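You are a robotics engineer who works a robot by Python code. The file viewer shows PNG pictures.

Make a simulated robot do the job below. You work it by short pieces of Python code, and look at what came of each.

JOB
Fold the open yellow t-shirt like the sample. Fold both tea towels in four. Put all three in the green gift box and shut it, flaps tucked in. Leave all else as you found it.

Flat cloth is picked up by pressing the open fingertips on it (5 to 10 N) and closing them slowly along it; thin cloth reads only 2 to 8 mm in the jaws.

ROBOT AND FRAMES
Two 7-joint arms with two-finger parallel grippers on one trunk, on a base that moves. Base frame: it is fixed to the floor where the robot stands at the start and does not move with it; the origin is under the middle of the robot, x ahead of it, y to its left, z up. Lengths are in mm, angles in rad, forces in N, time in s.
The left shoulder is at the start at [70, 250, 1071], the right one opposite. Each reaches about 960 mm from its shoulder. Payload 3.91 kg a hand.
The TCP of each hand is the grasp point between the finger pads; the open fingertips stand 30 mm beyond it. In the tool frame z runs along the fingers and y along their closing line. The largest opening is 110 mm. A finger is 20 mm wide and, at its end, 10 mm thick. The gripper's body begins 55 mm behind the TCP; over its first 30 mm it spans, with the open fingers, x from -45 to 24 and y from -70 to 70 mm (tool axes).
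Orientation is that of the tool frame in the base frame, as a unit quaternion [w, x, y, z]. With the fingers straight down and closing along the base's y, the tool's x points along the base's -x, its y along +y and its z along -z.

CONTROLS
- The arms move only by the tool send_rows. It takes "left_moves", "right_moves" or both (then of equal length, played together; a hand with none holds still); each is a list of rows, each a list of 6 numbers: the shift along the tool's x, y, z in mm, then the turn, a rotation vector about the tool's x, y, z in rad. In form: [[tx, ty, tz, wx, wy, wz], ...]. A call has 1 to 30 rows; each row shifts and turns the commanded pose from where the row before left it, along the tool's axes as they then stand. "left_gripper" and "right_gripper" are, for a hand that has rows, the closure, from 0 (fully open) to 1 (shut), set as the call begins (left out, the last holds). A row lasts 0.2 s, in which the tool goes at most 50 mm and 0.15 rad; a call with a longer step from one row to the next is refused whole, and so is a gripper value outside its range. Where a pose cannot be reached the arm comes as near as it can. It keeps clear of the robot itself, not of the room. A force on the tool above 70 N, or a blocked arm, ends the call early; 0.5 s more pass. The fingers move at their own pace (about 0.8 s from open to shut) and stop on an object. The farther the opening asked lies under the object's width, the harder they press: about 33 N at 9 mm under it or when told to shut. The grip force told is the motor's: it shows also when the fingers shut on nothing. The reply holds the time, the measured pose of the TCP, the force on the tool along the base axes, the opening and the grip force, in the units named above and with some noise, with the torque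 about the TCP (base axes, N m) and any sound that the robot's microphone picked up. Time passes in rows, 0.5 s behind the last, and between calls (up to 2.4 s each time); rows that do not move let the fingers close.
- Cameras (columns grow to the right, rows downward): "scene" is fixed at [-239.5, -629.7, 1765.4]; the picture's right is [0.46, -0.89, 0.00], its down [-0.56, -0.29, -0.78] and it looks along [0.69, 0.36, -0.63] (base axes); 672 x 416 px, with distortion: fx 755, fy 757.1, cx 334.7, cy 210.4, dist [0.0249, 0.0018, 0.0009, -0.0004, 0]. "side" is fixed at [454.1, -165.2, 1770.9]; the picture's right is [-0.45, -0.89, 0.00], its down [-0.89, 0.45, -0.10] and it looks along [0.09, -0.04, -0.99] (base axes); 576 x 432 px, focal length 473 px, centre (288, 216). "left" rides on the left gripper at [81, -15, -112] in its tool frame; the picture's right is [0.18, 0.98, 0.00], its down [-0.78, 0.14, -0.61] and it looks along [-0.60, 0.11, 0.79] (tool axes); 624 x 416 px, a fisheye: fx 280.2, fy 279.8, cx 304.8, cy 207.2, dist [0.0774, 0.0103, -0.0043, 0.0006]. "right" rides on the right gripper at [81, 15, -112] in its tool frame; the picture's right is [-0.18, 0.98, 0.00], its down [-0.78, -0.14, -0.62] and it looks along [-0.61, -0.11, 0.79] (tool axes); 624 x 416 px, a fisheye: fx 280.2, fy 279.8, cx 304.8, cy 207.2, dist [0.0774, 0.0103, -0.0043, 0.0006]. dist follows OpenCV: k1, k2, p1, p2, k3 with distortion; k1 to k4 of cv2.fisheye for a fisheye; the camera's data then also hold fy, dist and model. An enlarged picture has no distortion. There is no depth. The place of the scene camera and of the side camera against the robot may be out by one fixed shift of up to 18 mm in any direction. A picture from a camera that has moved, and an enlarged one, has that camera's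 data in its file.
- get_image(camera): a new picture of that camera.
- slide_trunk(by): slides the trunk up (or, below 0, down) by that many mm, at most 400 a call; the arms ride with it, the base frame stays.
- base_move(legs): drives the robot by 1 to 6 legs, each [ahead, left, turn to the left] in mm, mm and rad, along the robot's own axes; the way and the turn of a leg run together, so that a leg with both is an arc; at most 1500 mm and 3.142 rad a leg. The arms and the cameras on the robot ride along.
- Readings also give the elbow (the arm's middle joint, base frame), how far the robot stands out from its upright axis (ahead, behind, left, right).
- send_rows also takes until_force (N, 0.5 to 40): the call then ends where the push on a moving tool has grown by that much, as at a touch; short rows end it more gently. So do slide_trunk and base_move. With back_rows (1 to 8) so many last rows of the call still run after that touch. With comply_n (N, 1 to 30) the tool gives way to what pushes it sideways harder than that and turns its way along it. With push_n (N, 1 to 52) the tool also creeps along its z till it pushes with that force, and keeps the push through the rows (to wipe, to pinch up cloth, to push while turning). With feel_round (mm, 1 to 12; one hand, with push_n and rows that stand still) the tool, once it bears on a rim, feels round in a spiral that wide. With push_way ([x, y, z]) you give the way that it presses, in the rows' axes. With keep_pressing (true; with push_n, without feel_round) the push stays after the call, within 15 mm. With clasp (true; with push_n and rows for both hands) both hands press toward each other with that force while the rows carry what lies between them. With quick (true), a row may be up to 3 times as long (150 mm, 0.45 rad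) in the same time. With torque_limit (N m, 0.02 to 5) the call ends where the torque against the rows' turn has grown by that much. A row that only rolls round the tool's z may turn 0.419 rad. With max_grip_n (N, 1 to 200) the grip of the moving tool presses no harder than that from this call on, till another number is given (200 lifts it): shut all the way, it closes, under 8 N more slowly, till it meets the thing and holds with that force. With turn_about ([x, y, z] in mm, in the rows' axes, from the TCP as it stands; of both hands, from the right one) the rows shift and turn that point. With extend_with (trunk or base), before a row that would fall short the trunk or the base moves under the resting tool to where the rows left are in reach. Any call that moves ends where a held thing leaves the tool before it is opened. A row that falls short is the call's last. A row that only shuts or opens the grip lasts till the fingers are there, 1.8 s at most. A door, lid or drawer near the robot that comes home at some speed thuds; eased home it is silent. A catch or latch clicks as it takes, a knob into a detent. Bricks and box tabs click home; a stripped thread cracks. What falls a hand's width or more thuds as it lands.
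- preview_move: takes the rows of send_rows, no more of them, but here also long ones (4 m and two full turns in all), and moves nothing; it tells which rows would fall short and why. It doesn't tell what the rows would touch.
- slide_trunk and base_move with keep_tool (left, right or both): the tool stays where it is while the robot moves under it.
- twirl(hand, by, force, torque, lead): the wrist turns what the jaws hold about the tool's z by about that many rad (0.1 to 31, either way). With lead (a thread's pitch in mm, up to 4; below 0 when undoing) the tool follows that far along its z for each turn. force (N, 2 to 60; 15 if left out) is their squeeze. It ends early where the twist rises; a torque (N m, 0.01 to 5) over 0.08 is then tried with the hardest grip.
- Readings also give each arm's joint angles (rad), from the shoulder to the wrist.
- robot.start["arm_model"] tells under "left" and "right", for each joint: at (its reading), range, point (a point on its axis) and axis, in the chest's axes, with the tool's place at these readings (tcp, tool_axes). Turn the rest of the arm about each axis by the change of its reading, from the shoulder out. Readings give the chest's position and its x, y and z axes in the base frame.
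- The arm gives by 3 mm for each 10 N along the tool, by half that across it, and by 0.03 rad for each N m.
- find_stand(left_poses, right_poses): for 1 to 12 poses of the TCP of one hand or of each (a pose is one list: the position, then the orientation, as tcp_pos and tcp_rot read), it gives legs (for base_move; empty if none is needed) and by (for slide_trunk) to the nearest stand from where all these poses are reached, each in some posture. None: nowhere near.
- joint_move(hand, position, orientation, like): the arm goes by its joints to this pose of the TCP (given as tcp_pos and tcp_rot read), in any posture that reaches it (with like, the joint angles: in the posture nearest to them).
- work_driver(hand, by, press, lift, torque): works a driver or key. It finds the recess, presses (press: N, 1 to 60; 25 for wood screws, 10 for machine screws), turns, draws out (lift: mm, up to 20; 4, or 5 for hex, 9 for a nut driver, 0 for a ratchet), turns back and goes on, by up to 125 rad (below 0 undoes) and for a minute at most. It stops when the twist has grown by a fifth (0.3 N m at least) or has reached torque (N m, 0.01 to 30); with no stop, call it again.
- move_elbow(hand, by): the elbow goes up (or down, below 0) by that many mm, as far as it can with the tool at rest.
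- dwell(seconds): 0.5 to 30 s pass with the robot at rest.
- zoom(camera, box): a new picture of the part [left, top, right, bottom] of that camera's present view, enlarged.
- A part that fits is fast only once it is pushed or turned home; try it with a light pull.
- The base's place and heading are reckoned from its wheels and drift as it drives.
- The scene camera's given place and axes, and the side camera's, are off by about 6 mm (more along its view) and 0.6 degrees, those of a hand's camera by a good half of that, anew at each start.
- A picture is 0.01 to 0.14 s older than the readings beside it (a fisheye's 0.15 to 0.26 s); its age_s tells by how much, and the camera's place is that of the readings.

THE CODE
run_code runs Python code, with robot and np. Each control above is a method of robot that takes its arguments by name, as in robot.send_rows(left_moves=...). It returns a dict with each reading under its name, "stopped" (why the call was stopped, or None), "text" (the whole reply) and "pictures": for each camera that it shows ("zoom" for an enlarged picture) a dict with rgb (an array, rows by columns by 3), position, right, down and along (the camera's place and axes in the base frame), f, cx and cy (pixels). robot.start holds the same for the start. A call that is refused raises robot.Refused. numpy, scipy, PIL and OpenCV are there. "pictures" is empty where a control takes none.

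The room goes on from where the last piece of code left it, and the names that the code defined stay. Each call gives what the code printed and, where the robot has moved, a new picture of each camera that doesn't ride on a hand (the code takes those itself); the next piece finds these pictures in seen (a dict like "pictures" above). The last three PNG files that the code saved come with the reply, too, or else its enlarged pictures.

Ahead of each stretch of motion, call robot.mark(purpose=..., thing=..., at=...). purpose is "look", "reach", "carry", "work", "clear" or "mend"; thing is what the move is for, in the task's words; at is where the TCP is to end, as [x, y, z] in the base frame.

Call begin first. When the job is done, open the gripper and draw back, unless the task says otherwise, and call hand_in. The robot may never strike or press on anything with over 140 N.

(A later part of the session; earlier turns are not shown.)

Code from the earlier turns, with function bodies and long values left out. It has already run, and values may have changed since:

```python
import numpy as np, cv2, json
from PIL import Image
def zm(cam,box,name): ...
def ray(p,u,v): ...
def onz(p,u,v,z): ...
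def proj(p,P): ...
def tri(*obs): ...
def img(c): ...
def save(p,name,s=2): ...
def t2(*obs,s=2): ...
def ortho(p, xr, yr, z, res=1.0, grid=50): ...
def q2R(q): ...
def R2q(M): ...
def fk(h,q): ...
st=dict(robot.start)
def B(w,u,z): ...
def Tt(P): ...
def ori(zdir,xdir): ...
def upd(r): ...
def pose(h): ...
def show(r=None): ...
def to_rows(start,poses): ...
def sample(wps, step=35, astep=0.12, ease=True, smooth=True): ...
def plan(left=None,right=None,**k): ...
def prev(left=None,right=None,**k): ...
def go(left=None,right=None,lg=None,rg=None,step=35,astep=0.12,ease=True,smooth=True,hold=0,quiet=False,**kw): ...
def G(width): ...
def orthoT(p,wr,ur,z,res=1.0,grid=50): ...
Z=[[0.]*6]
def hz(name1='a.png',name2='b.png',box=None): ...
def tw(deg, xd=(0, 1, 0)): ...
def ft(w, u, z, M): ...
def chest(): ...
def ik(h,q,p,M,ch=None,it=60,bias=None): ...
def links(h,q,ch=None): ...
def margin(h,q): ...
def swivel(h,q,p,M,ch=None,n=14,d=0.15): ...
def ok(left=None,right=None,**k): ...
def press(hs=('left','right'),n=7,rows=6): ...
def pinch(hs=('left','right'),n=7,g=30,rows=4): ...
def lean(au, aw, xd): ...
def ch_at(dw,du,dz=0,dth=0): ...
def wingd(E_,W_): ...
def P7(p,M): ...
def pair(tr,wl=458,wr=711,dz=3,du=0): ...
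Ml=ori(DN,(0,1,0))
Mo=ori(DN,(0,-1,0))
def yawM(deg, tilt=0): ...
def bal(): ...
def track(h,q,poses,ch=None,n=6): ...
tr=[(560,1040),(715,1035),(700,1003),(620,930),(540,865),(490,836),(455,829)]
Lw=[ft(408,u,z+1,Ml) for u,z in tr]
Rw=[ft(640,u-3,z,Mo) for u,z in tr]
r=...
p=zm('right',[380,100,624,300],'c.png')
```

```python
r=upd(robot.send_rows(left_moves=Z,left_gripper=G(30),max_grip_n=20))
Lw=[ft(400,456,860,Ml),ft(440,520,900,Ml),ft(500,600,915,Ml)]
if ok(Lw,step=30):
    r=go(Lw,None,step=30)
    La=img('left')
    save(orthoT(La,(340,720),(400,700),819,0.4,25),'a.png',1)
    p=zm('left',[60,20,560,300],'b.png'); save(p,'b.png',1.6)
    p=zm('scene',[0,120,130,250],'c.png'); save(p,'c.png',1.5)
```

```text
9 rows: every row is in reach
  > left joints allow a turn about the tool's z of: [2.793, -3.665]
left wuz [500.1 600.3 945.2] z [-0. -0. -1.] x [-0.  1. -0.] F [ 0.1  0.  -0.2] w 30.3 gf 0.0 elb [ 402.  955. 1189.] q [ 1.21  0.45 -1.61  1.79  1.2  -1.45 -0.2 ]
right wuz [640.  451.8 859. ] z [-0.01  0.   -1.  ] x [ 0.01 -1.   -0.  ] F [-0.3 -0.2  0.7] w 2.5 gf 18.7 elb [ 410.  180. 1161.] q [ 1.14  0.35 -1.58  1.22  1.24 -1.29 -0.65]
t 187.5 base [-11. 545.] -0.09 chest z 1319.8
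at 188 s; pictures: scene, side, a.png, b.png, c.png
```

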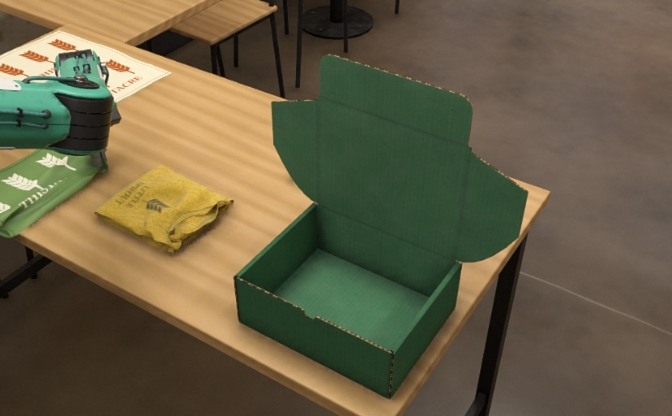

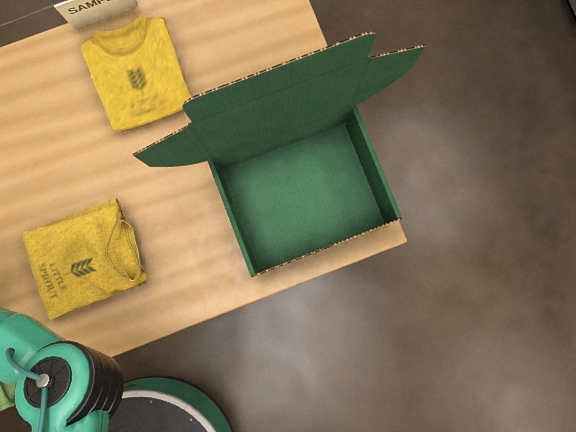

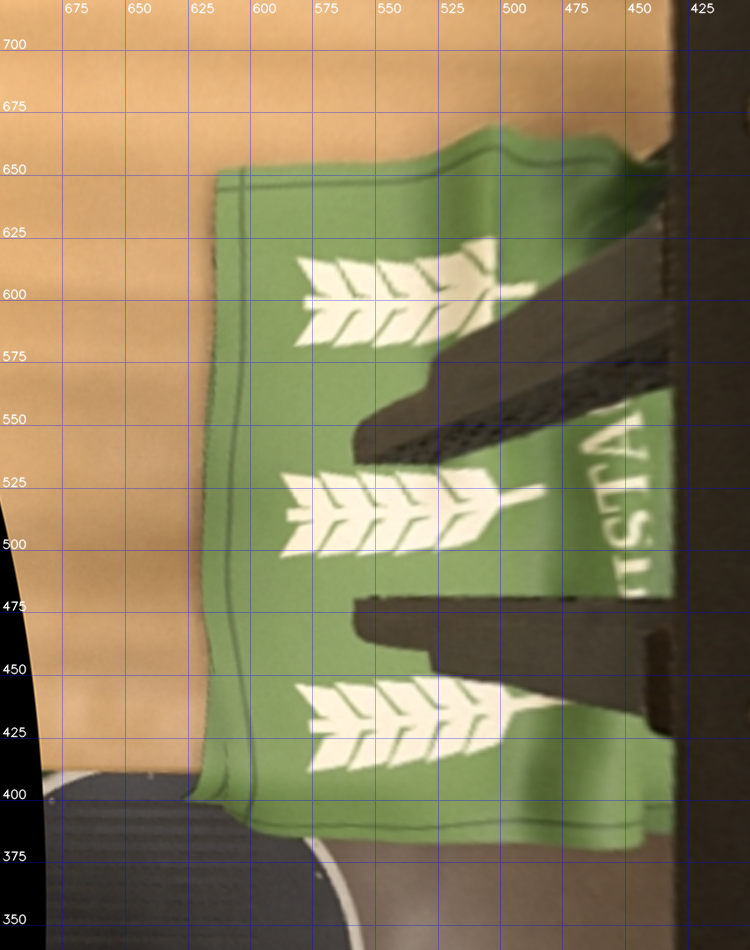

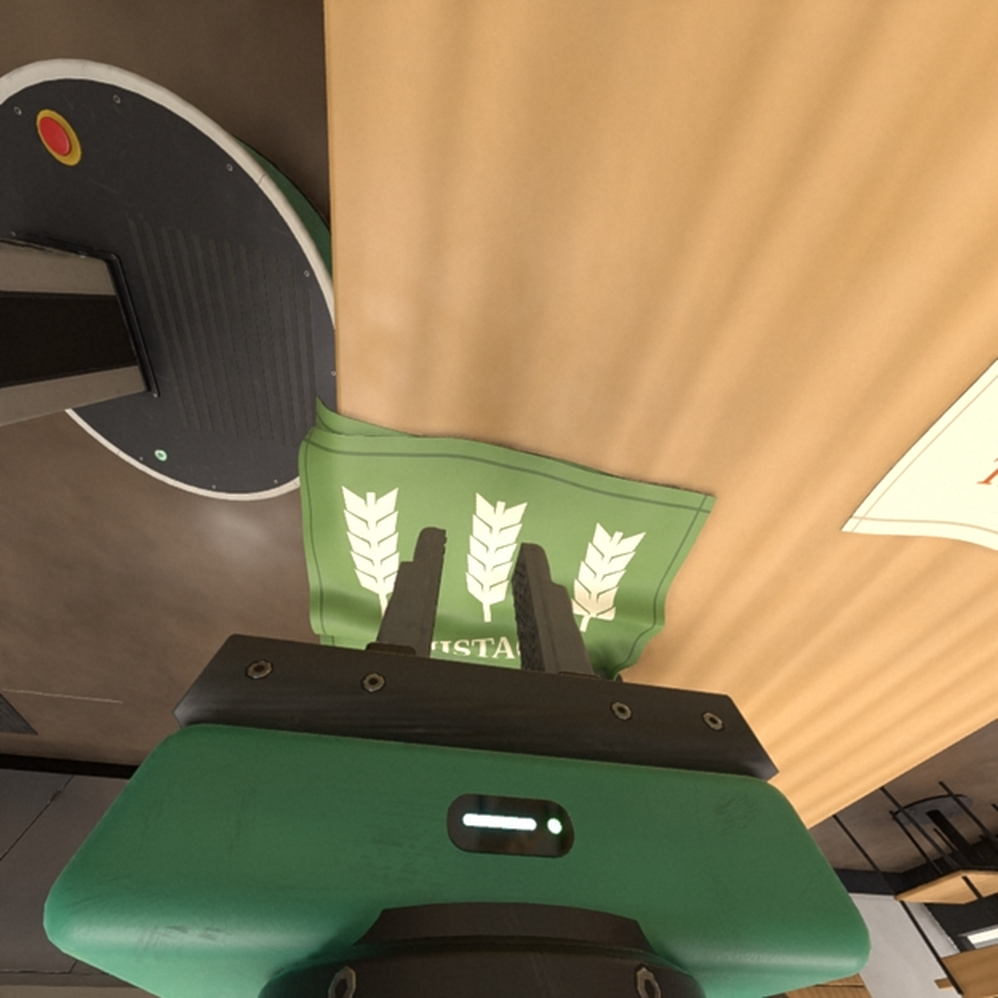

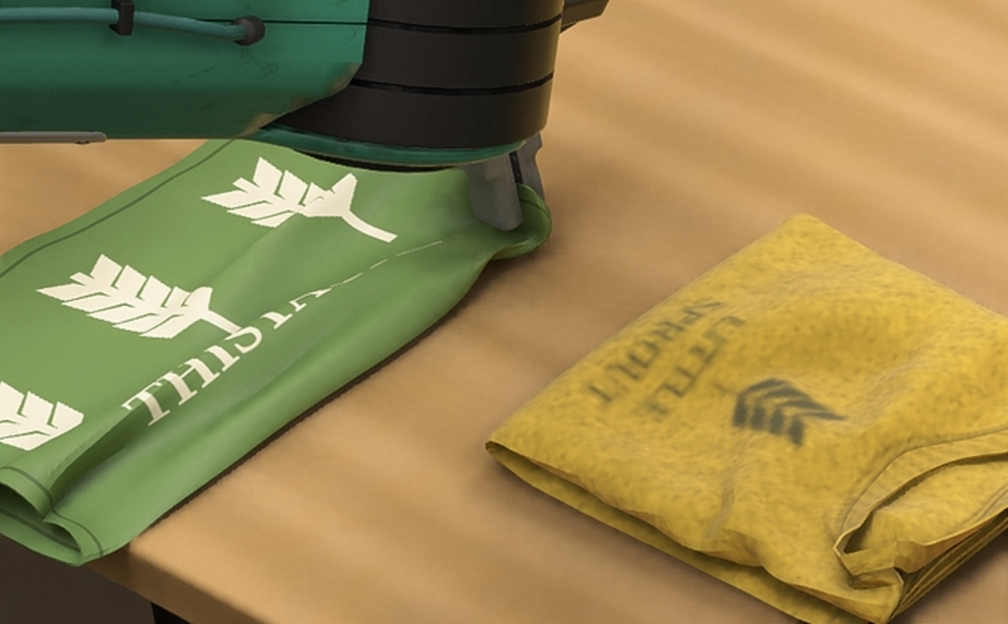

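```python
robot.mark(purpose='work',thing='green tea towel',at=[float(v) for v in B(505,612,851)])
Ms=lean(-2,0,(0,1,0))
Lw=[ft(505,590,824,Ms)]
if ok(Lw):
    r=go(Lw,None,lg=G(70),step=30,quiet=True)
    r=upd(robot.send_rows(left_moves=Z*3,push_n=4)); bal()
    M=pose('left')[1]; d=M.T@B(0,5.5,0)
    r=upd(robot.send_rows(left_moves=[[*map(float,d),0,0,0]]*4,push_n=3)); show(r); bal()
    La=img('left')
    save(orthoT(La,(340,720),(400,700),819,0.4,25),'a.png',1)
    p=zm('scene',[0,120,130,250],'c.png'); save(p,'c.png',1.5)
```

```text
4 rows: every row is in reach
left tool torque [0.116 0.049 0.007] tool force [-0.2  1.2 -3.3] y is [ 1.   -0.01  0.  ]
right tool torque [ 0.048 -0.024 -0.   ] tool force [ 0.   0.3 -0.3] y is [-1.   -0.01  0.01]
  > left joints allow a turn about the tool's z of: [2.793, -4.189]
left wuz [505.3 612.2 850.9] z [ 0.   -0.03 -1.  ] x [ 0.01  1.   -0.03] F [ 1.  -2.2  4.6] w 70.3 gf 0.2 elb [ 382.  954. 1146.] q [ 1.08  0.45 -1.67  1.65  1.1  -1.28 -0.3 ]
right wuz [639.7 451.7 859. ] z [-0.01  0.   -1.  ] x [ 0.01 -1.   -0.  ] F [-0.5  0.4  0.2] w 2.5 gf 19.3 elb [ 410.  180. 1162.] q [ 1.14  0.35 -1.58  1.22  1.25 -1.29 -0.65]
t 191.2 base [-11. 545.] -0.09 chest z 1320.2
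left tool torque [ 0.098 -0.02  -0.023] tool force [-2.4  1.  -4.5] y is [ 1.   -0.01  0.  ]
right tool torque [-0.006 -0.07   0.009] tool force [-0.4  0.5 -0.2] y is [-1.   -0.01  0.01]
at 191 s; pictures: scene, side, a.png, c.png
```

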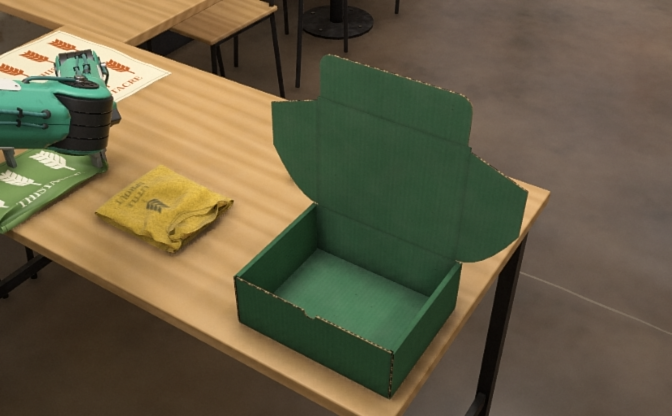

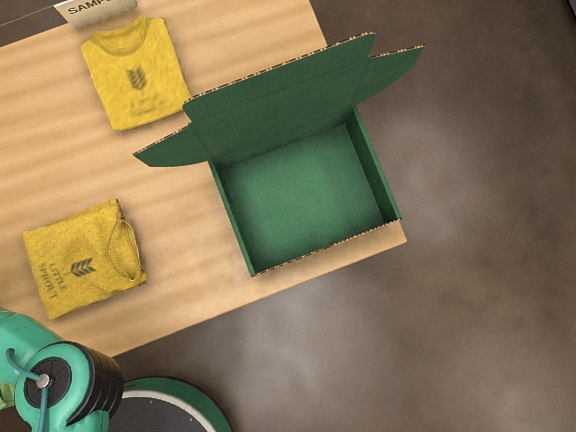

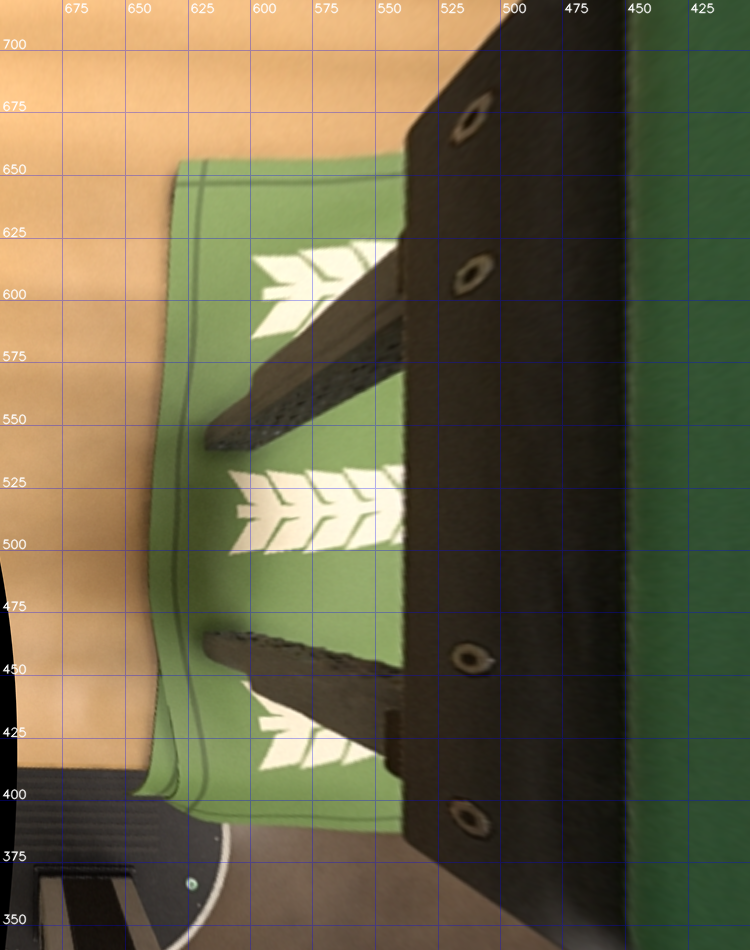

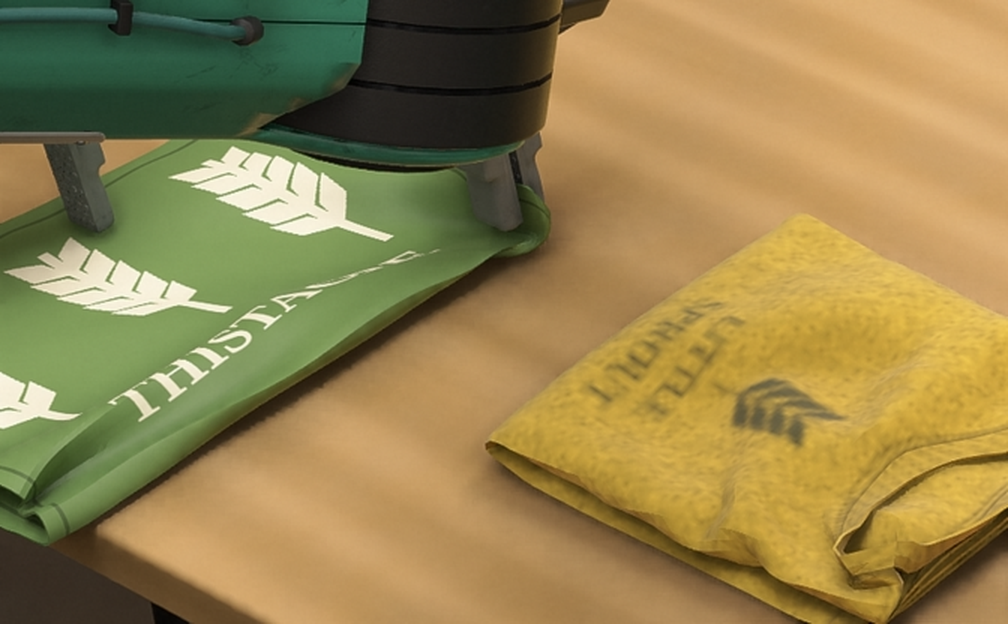

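```python
def tlt(deg,side,sp=0):  # fingers tilted toward +w, camera outward; sp: fingers splayed inward (deg)
    a=np.radians(deg); s=1 if side=='left' else -1
    return ori((np.sin(a),-s*np.tan(np.radians(sp)),-np.cos(a)),(0,s,0))
Lw=[ft(505,612,850,Ms),ft(440,615,885,tlt(25,'left',3)),ft(360,615,860,tlt(58,'left',3)),ft(345,612,825,tlt(72,'left',3))]
Rw=[ft(642,452,865,Mo),ft(500,462,895,tlt(25,'right',3)),ft(365,468,860,tlt(58,'right',3)),ft(345,470,825,tlt(72,'right',3))]
robot.mark(purpose='reach',thing='green tea towel',at=[float(v) for v in B(377,612,828)])
if ok(Lw+[ft(405,612,819,tlt(72,'left',3))],Rw+[ft(405,470,819,tlt(72,'right',3))],step=35,astep=0.13):
    r=upd(robot.send_rows(right_moves=Z,right_gripper=G(24)))
    r=go(Lw,Rw,step=35,astep=0.13)
    hz(box=[110,20,510,320])
    p=zm('scene',[0,120,130,250],'c.png'); save(p,'c.png',1.5)
```

```text
15 rows: every row is in reach
  > left joints allow a turn about the tool's z of: [3.665, -2.967]
  > right joints allow a turn about the tool's z of: [2.967, -3.665]
left wuz [316.2 613.6 832.2] z [ 0.95 -0.05 -0.3 ] x [ 0.05  1.   -0.02] F [0.5 0.3 0.1] w 70.3 gf 0.2 elb [ 258.  951. 1010.] q [ 0.6   0.44 -2.08  1.94 -0.83 -1.78  0.39]
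right wuz [316.  469.7 834.2] z [ 0.95  0.05 -0.31] x [ 0.05 -1.   -0.01] F [-0.4 -0.1  0.3] w 23.6 gf 0.1 elb [ 250.  128. 1010.] q [ 0.57  0.48 -2.04  1.96 -0.86 -1.76  0.37]
t 195.1 base [-11. 545.] -0.09 chest z 1320.0
at 195 s; pictures: scene, side, a.png, b.png, c.png
```

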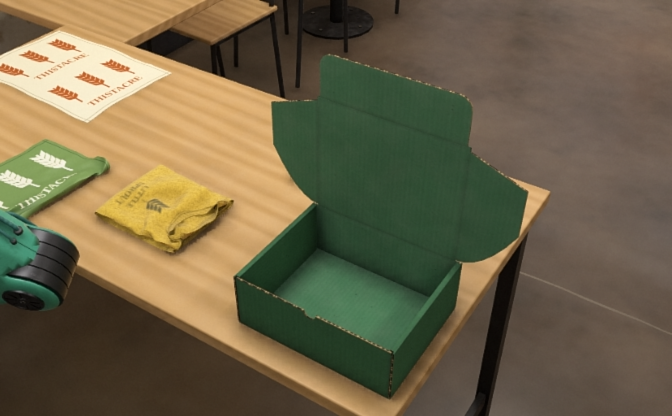

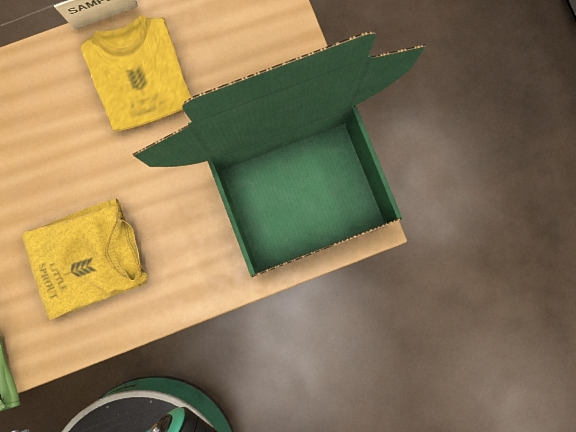

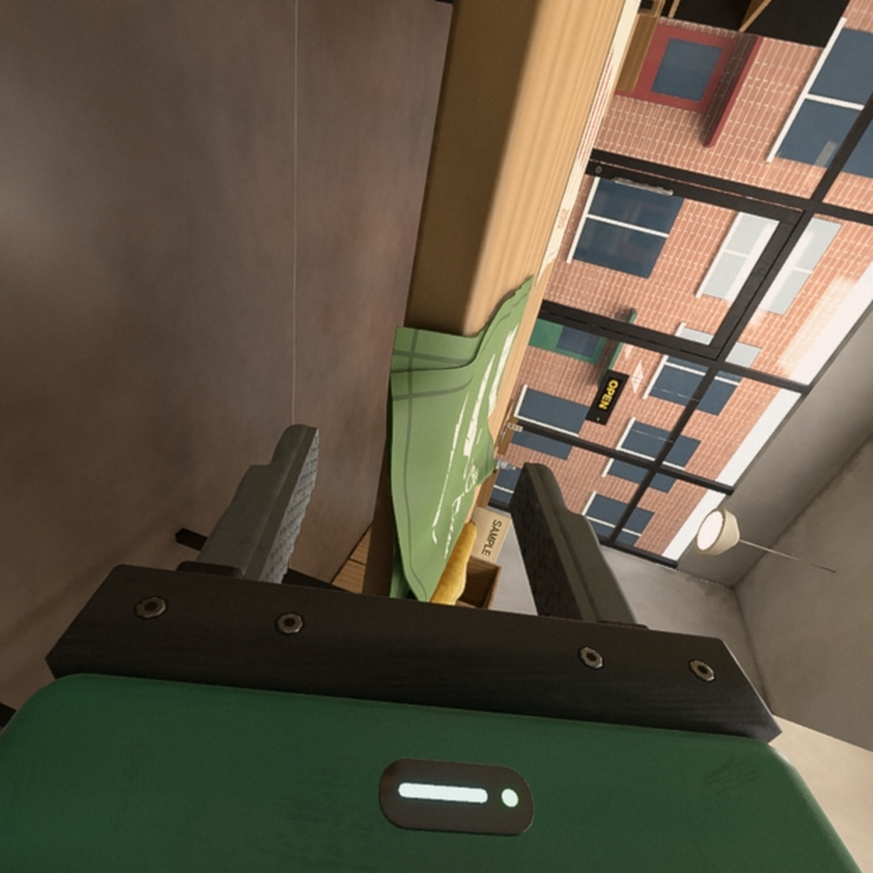

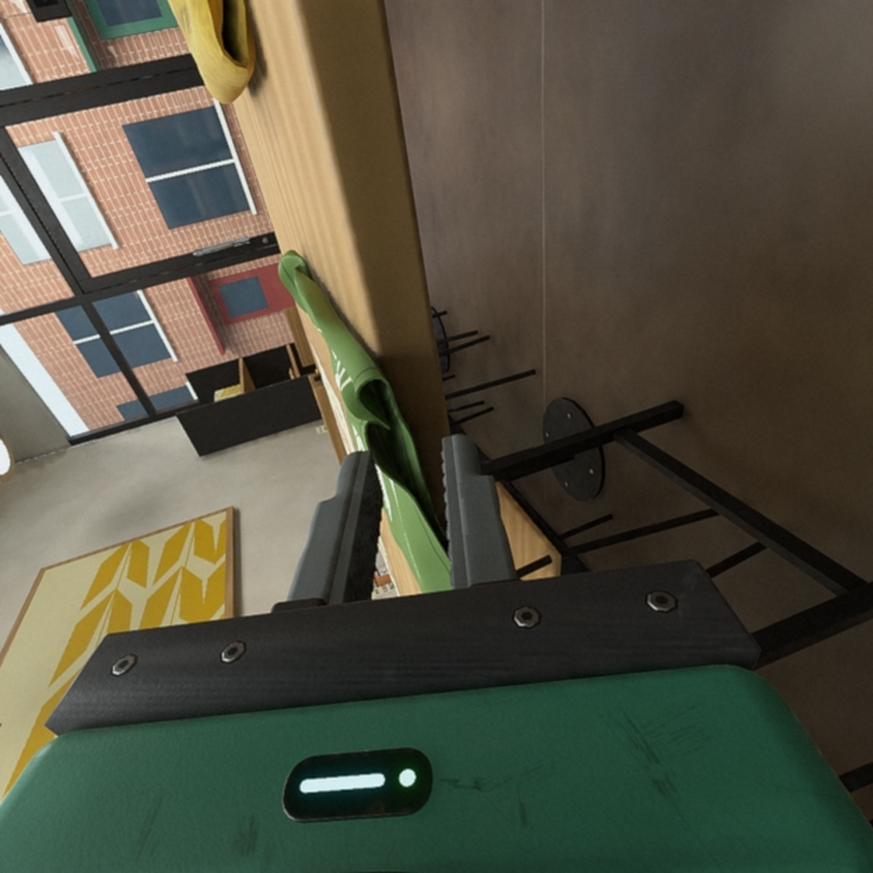

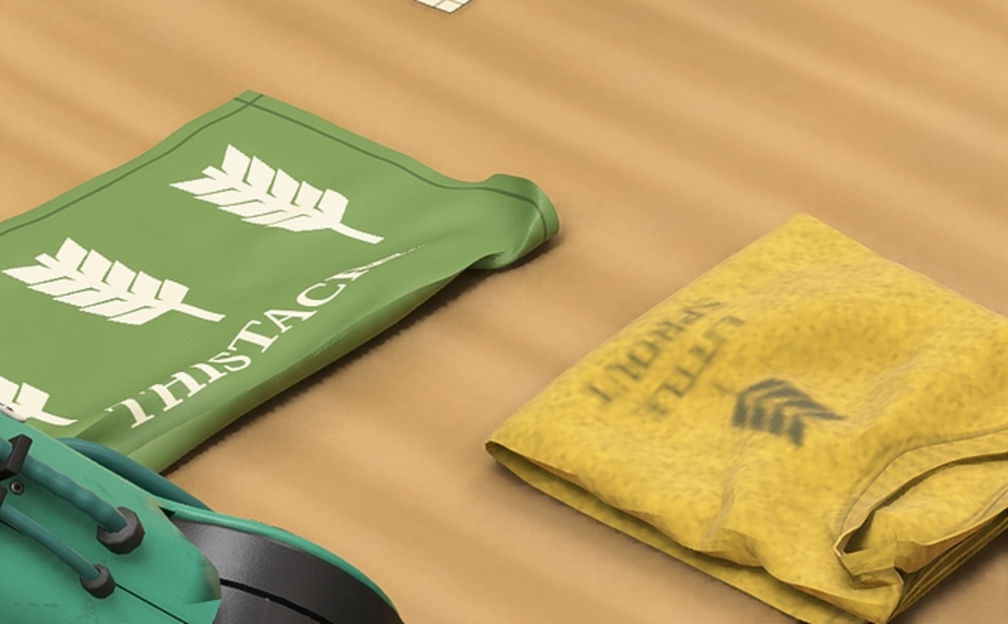

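```python
print(pose('left'),pose('right'))
hz()
```

```text
(array([372.4, 581.2, 832.2]), array([[ 0.13941161,  0.30429187,  0.94232206],
       [ 0.99005553, -0.02473969, -0.13848466],
       [-0.018827  ,  0.95225753, -0.30471485]])) (array([358.7, 438. , 834.2]), array([[-0.04462855, -0.31157357,  0.94917343],
       [-0.99891765,  0.0263846 , -0.03830649],
       [-0.01310827, -0.94985565, -0.31241385]]))
at 195 s; pictures: a.png, b.png
```

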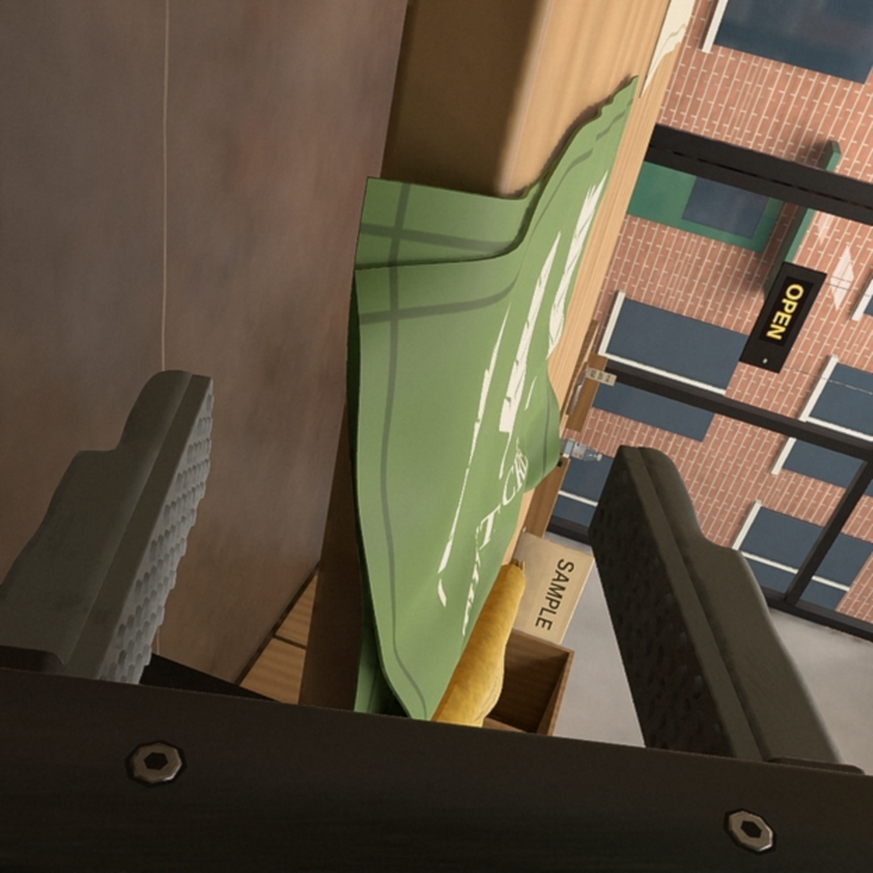

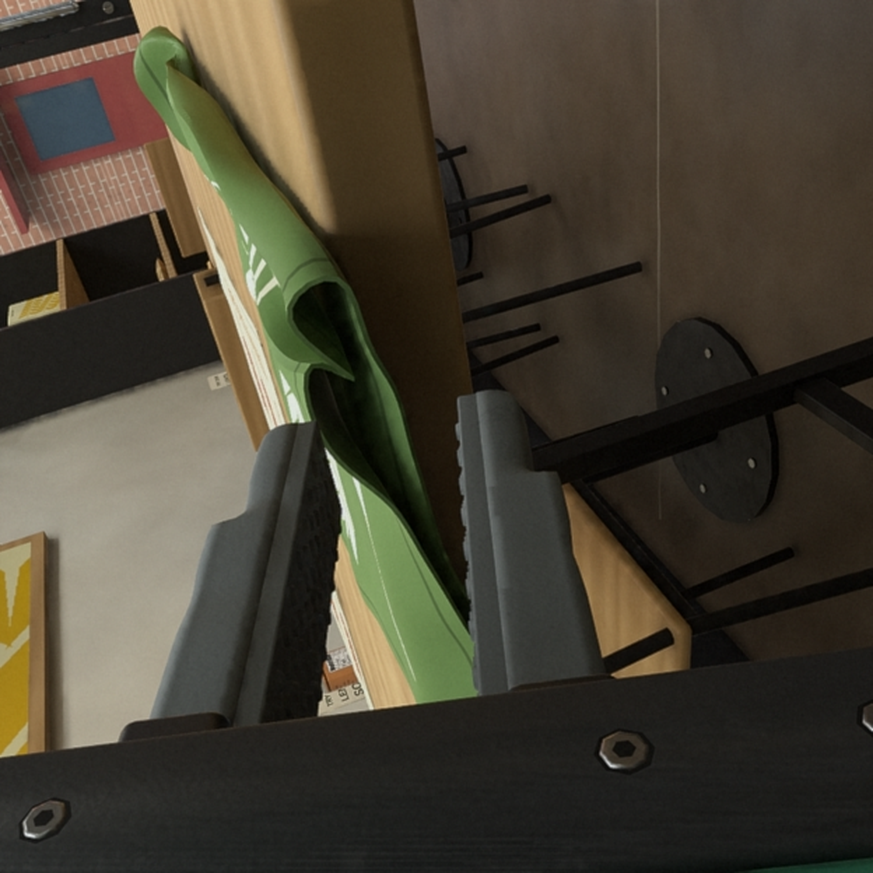

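```python
ps=img('side'); pc=img('scene')
save(ps,'a.png',2); save(pc,'b.png',2)
pl=img('left'); pr=img('right')
Image.fromarray(np.vstack([np.array(Image.fromarray(pl['rgb']).resize((1248,832),Image.LANCZOS)),np.array(Image.fromarray(pr['rgb']).resize((1248,832),Image.LANCZOS))])).save('c.png')
print(Tt(pose('left')[0]),Tt(pose('right')[0]))
print({k:v for k,v in st.items() if k not in('text','pictures')})
```

```text
[316.20356827 613.58821975 832.2       ] [316.0050358 469.7345073 834.2      ]
{'stopped': None, 'time': 195.1, 'left_tcp_pos': [372.4, 581.2, 832.2], 'left_tcp_rot': [0.45, 0.606, 0.534, 0.381], 'left_force': [0.5, 0.3, 0.1], 'left_ft_torque': [0.0, 0.04, -0.03], 'left_grip_width': 70.3, 'left_finger_force': 0.2, 'left_joint angles': [0.599, 0.44, -2.079, 1.941, -0.834, -1.785, 0.391], 'left_elbow': [346.0, 923.0, 1010.0], 'right_tcp_pos': [358.7, 438.0, 834.2], 'right_tcp_rot': [0.409, -0.557, 0.588, -0.42], 'right_force': [-0.4, -0.1, 0.3], 'right_ft_torque': [0.0, 0.01, 0.02], 'right_grip_width': 23.6, 'right_finger_force': 0.1, 'right_joint angles': [0.571, 0.482, -2.042, 1.962, -0.86, -1.761, 0.367], 'right_elbow': [261.0, 104.0, 1010.0], 'trunk travel left (down, up)': [-755.0, 185.0], 'robot x, y, heading': [40.7, 543.6, -0.09], 'stands out': [370.0, 290.0, 480.0, 500.0], 'chest position': [43.3, 544.0, 1320.0], 'chest axes': [[0.996, -0.0888, -0.002], [0.0888, 0.996, 0.0], [0.002, -0.0002, 1.0]], 'arm_model': {'left': {'at': [1.65038, 0.35256, -1.47253, 1.84743, 1.67639, -1.67621, 1.49906], 'range': [[-1.15192, 2.96706], [-0.40143, 2.56563], [-2.56563, 2.56563], [0.03491, 2.51327], [-2.86234, 2.86234], [-2.00713, 2.00713], [-3.00197, 3.00197]], 'point': [[66.5, 176.2, 0.3], [66.5, 251.8, 0.1], [178.7, 293.2, 9.4], [447.3, 371.3, 33.6], [474.9, 255.3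, 47.8], [491.6, 5.6, 73.4], [491.8, 5.8, 18.4]], 'axis': [[0.0, -1.0, 0.0017], [-0.0828, 0.0017, 0.9966], [-0.9353, -0.3454, -0.0772], [0.1162, -0.0937, -0.9888], [-0.0662, 0.9926, -0.1019], [-0.9977, -0.067, -0.0043], [-0.0041, -0.0036, 1.0]], 'slides': [False, False, False, False, False, False, False], 'tcp': [492.4, 6.3, -116.6], 'tool_axes': [[-1.0, 0.0046, -0.0041], [0.0046, 1.0, 0.0036], [0.0041, 0.0036, -1.0]]}, 'right': {'at': [2.55307, 1.47498, -2.19318, 1.92824, -1.36397, 1.87937, -2.6796], 'range': [[-1.15192, 2.96706], [-0.40143, 2.56563], [-2.56563, 2.56563], [0.03491, 2.51327], [-2.86234, 2.86234], [-2.00713, 2.00713], [-3.00197, 3.00197]], 'point': [[66.5, -172.6, 0.8], [66.5, -248.2, 1.0], [72.8, -367.7, 10.7], [106.3, -644.8, 40.5], [215.1, -613.0, 80.2], [430.2, -506.9, 156.0], [430.2, -507.1, 101.0]], 'axis': [[0.0, -1.0, 0.0017], [0.8336, -0.0009, -0.5524], [0.0528, -0.9953, 0.0813], [-0.3567, 0.0573, 0.9325], [0.8553, 0.4216, 0.3012], [-0.4411, 0.8974, -0.0036], [-0.0008, -0.0044, -1.0]], 'slides': [False, False, False, False, False, False, False], 'tcp': [430.1, -507.7, -34.0], 'tool_axes': [[-1.0, 0.0052, 0.0008], [0.0051, 1.0, -0.0044], [-0.0008, -0.0044, -1.0]]}}, "left joints allow a turn about the tool's z of": [3.665, -2.967], "right joints allow a turn about the tool's z of": [2.967, -3.665], 'left_mean force': [0.5, -1.84, 4.54], 'right_mean force': [-0.27, 0.14, 0.13], 'right hand out of reach, approached as far as the arm can': 'row 19 (row 19: joint 5 at its end (1 is at the shoulder); short by 6.0 mm and 0.017 rad)', 'left_still pressing with': 7}
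at 195 s; pictures: a.png, b.png, c.png
```

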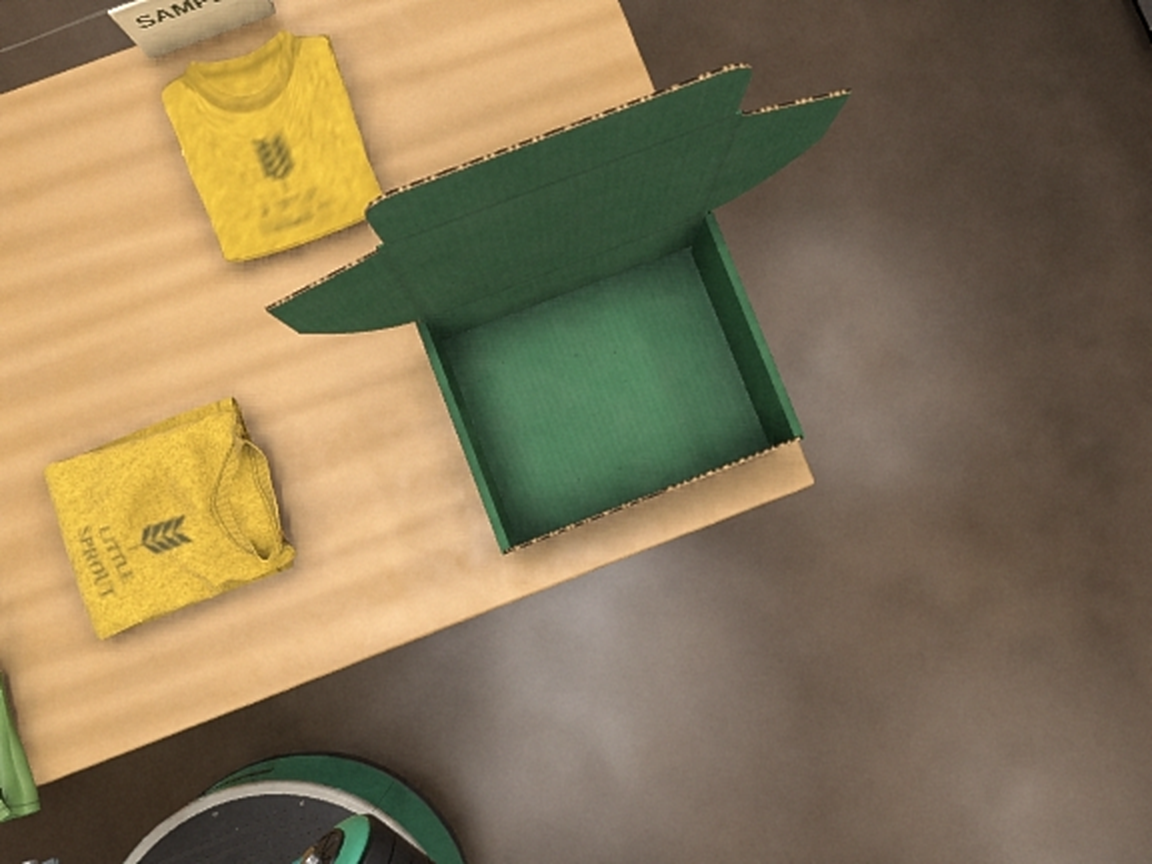

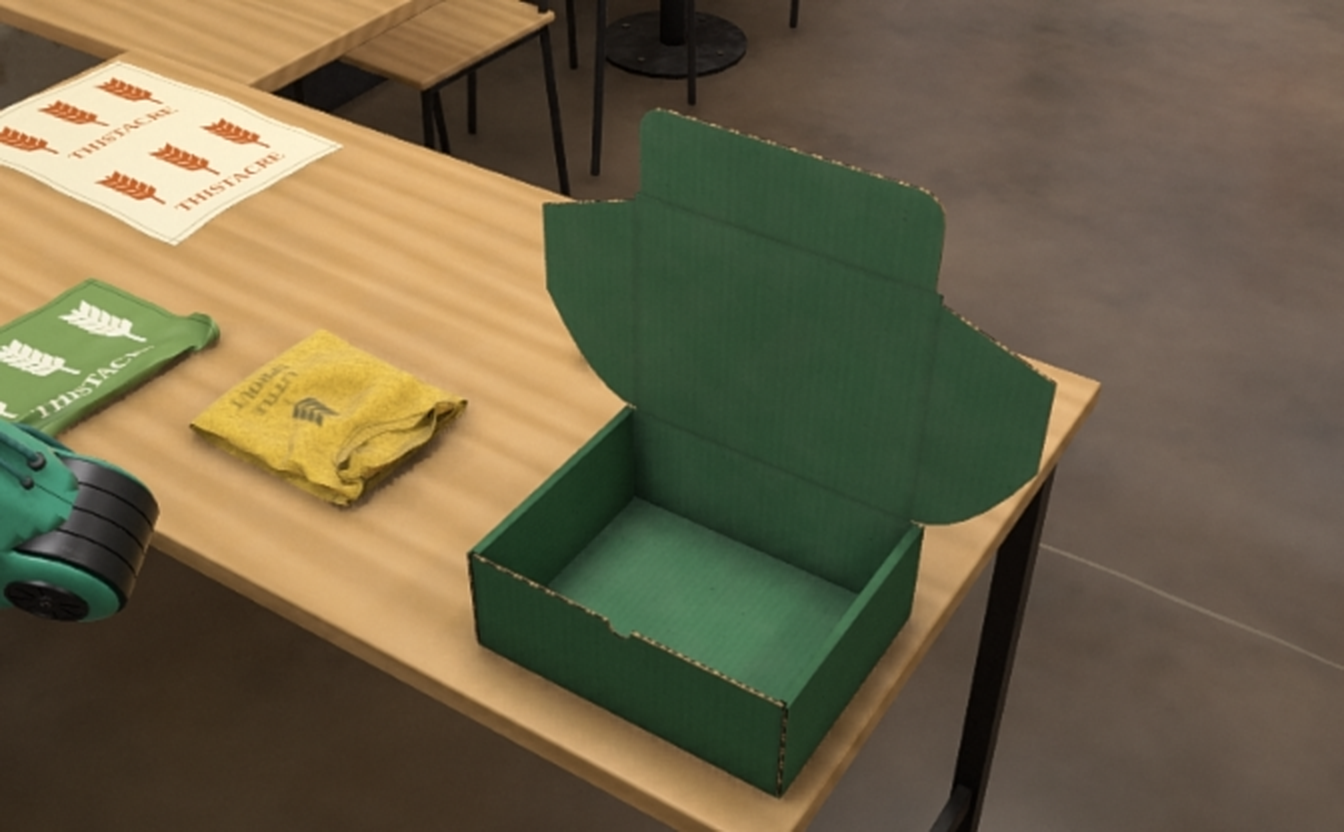

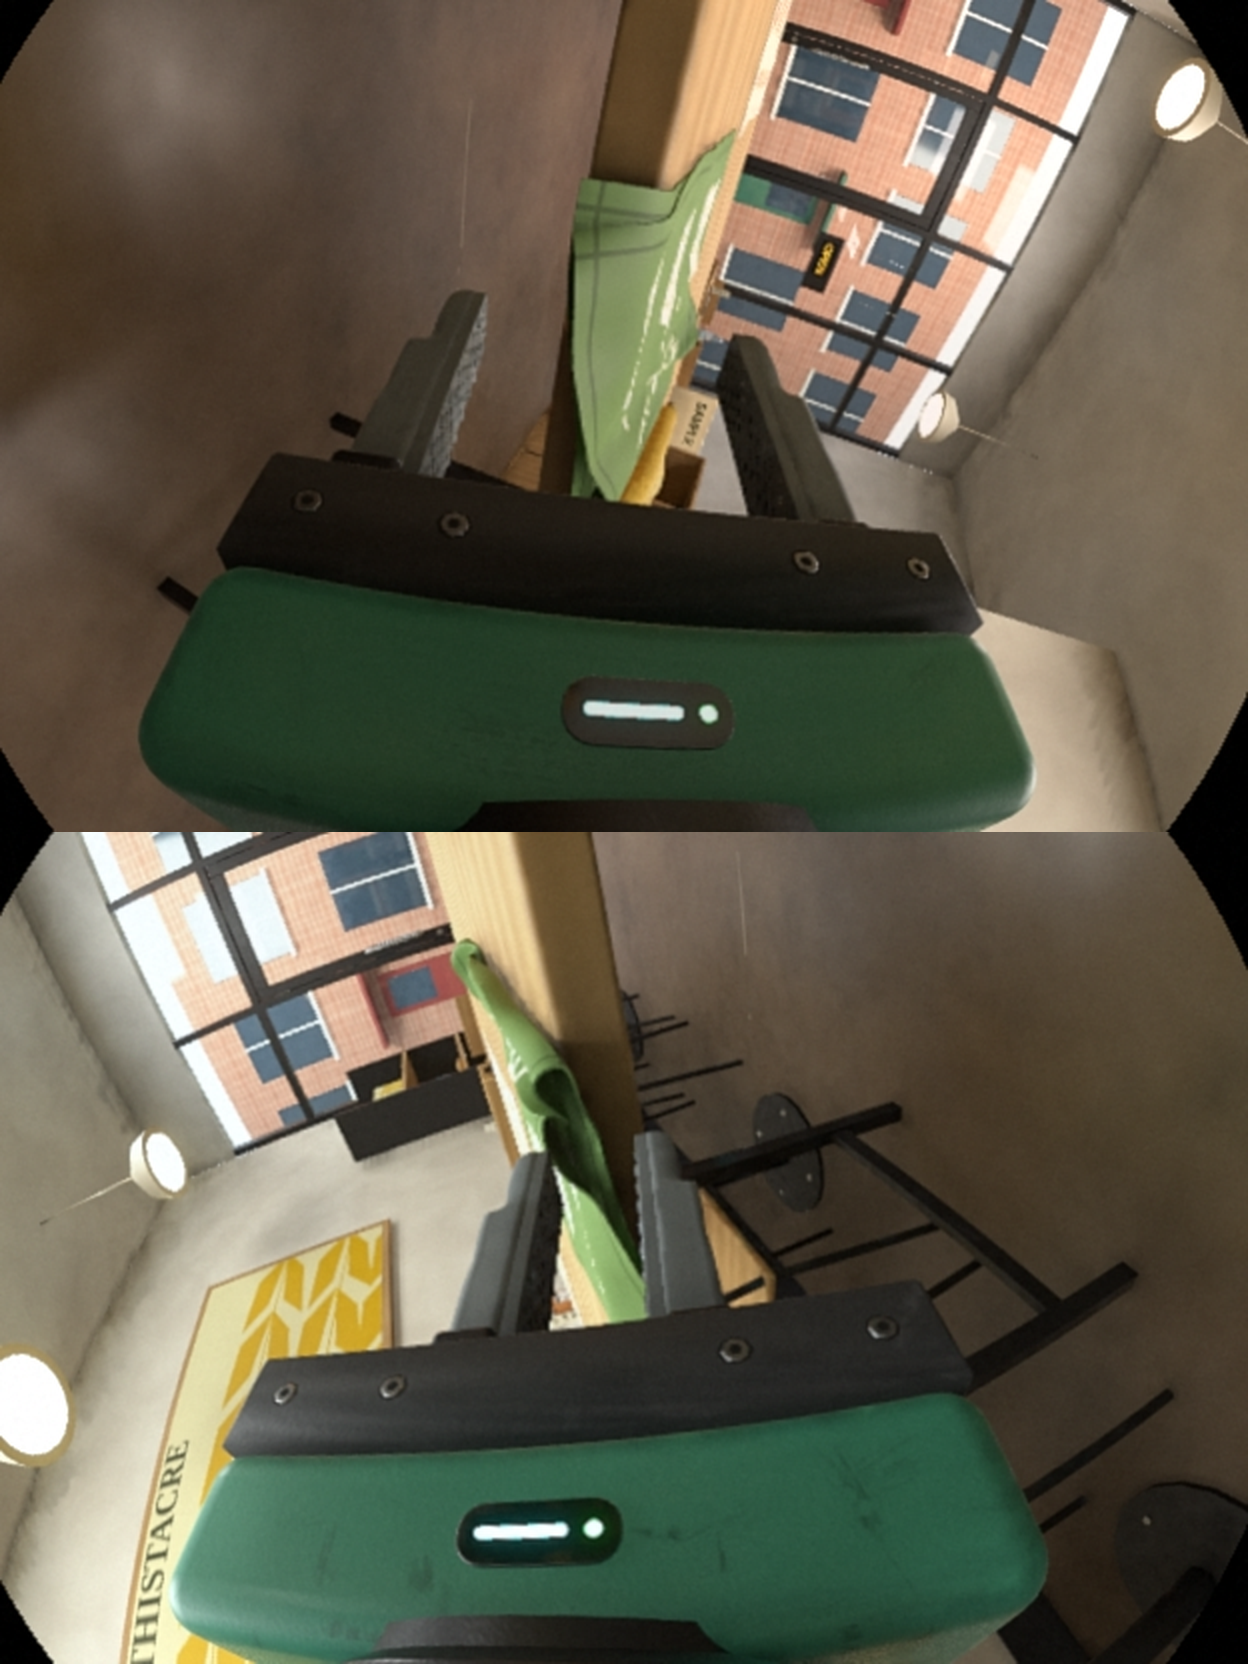

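```python
zl=robot.zoom(camera='left',box=[250,70,390,270])['pictures']['zoom']; zr=robot.zoom(camera='right',box=[230,70,370,270])['pictures']['zoom']
print(zl['rgb'].shape,zr['rgb'].shape, Tt(zl['position']),Tt(zr['position']))
def overlay(p,lines,name,s=1.5):
    im=np.ascontiguousarray(np.array(Image.fromarray(p['rgb']).resize((int(p['rgb'].shape[1]*s),int(p['rgb'].shape[0]*s)),Image.LANCZOS)))
    for pts,col,lab in lines:
        q=proj(p,np.array([B(*x) for x in pts]))
        q=((q+.5)*s-.5)
        for i in range(len(q)):
            a=tuple(int(round(v)) for v in q[i])
            if max(abs(a[0]),abs(a[1]))>1e4: continue
            cv2.circle(im,a,2,col,-1)
            if i and max(abs(q[i-1]))<1e4: cv2.line(im,tuple(int(round(v)) for v in q[i-1]),a,col,1)
            if lab: cv2.putText(im,lab(pts[i]),(a[0]+3,a[1]-3),cv2.FONT_HERSHEY_SIMPLEX,0.4,col,1)
    Image.fromarray(im).save(name)
us=range(420,720,20)
L=[([(411,u,817) for u in us],(255,0,0),lambda x:str(x[1])),([(411,u,790) for u in us],(0,0,255),lambda x:str(x[1]))]
overlay(zl,L,'a.png'); overlay(zr,L,'b.png')
```

```text
(624, 624, 3) (624, 624, 3) [207.91422978 700.00551645 851.2       ] [209.19093916 382.82507882 854.6       ]
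at 195 s; pictures: a.png, b.png
```

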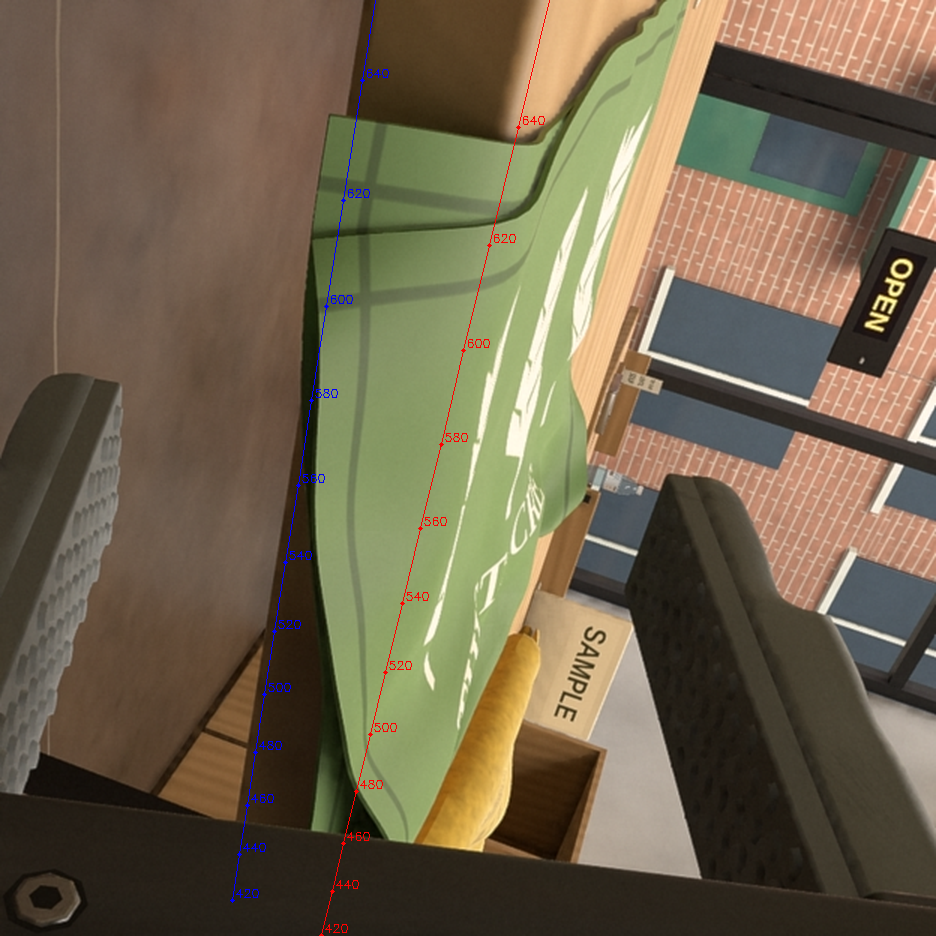

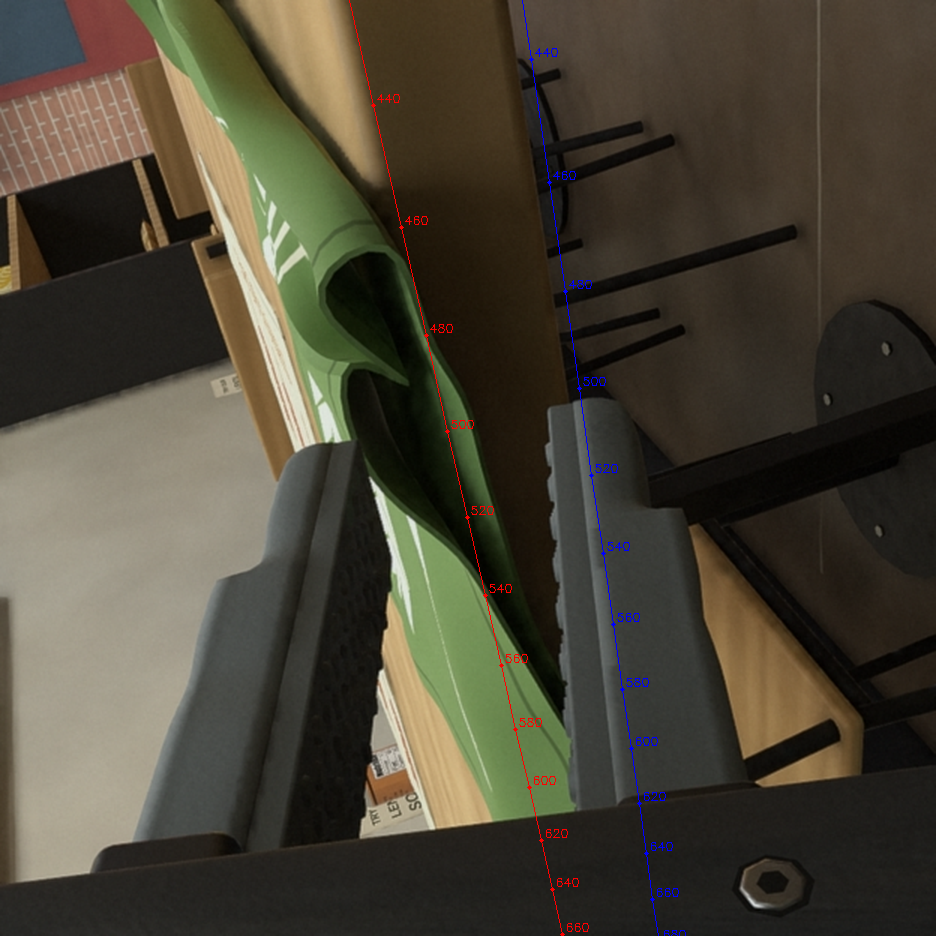

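```python
for h,u in(('left',612),('right',466)):
    q=np.array(st[h+'_joint angles'])
    q=track(h,q,[ft(412,u,826,tlt(72,h,3)),ft(440,u,885,tlt(45,h,3)),ft(480,u,905,tlt(15,h,3))])
    for dw in (130,):
        print('base +',dw)
        track(h,q,[ft(610,u,880,tlt(-20,h,3)),ft(635,u,835,tlt(-45,h,3)),ft(635,u,835,tlt(-55,h,3))],ch_at(dw,0))
```

```text
left [384. 614. 835.] q [ 0.69  0.45 -2.01  1.89 -0.73 -1.66  0.4 ] m 0.35 E [ 285.  958. 1032.] W [203. 624. 894.] e 0.0
left [419. 614. 906.] q [ 0.87  0.54 -1.77  2.16 -0.03 -1.55  0.16] m 0.36 E [ 322.  989. 1089.] W [ 285.  624. 1040.] e 0.0
left [472. 614. 934.] q [ 1.03  0.54 -1.53  1.99  0.79 -1.46 -0.12] m 0.52 E [ 359.  988. 1138.] W [ 423.  624. 1117.] e 0.0
base + 130
left [620. 614. 908.] q [ 1.03  0.42 -1.44  1.56  1.42 -1.58 -0.46] m 0.43 E [ 508.  946. 1132.] W [ 685.  624. 1086.] e 0.0
left [656. 614. 856.] q [ 1.01  0.18 -1.43  0.91  1.67 -1.81 -0.81] m 0.19 E [ 524.  852. 1111.] W [790. 624. 990.] e 0.0
left [660. 614. 852.] q [ 1.01  0.06 -1.43  0.64  1.73 -1.95 -0.93] m 0.05 E [ 527.  805. 1109.] W [815. 624. 961.] e 0.0
right [384. 464. 835.] q [ 0.66  0.51 -1.98  1.91 -0.76 -1.63  0.4 ] m 0.38 E [ 275.  119. 1034.] W [203. 455. 894.] e 0.0
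right [419. 464. 906.] q [ 0.85  0.6  -1.75  2.18 -0.05 -1.53  0.15] m 0.33 E [ 314.   89. 1092.] W [ 285.  455. 1040.] e 0.0
right [472. 464. 934.] q [ 1.02  0.59 -1.53  2.02  0.8  -1.44 -0.13] m 0.5 E [ 354.   92. 1144.] W [ 423.  455. 1117.] e 0.0
base + 130
right [620. 464. 908.] q [ 1.04  0.47 -1.44  1.58  1.43 -1.57 -0.47] m 0.44 E [ 506.  134. 1138.] W [ 685.  455. 1086.] e 0.0
right [656. 464. 856.] q [ 1.01  0.23 -1.44  0.95  1.69 -1.81 -0.81] m 0.2 E [ 525.  227. 1114.] W [790. 455. 990.] e 0.0
right [660. 464. 852.] q [ 1.01  0.12 -1.44  0.69  1.75 -1.95 -0.92] m 0.06 E [ 529.  271. 1110.] W [815. 455. 961.] e 0.0
at 195 s; pictures: none, as the robot has not moved
```

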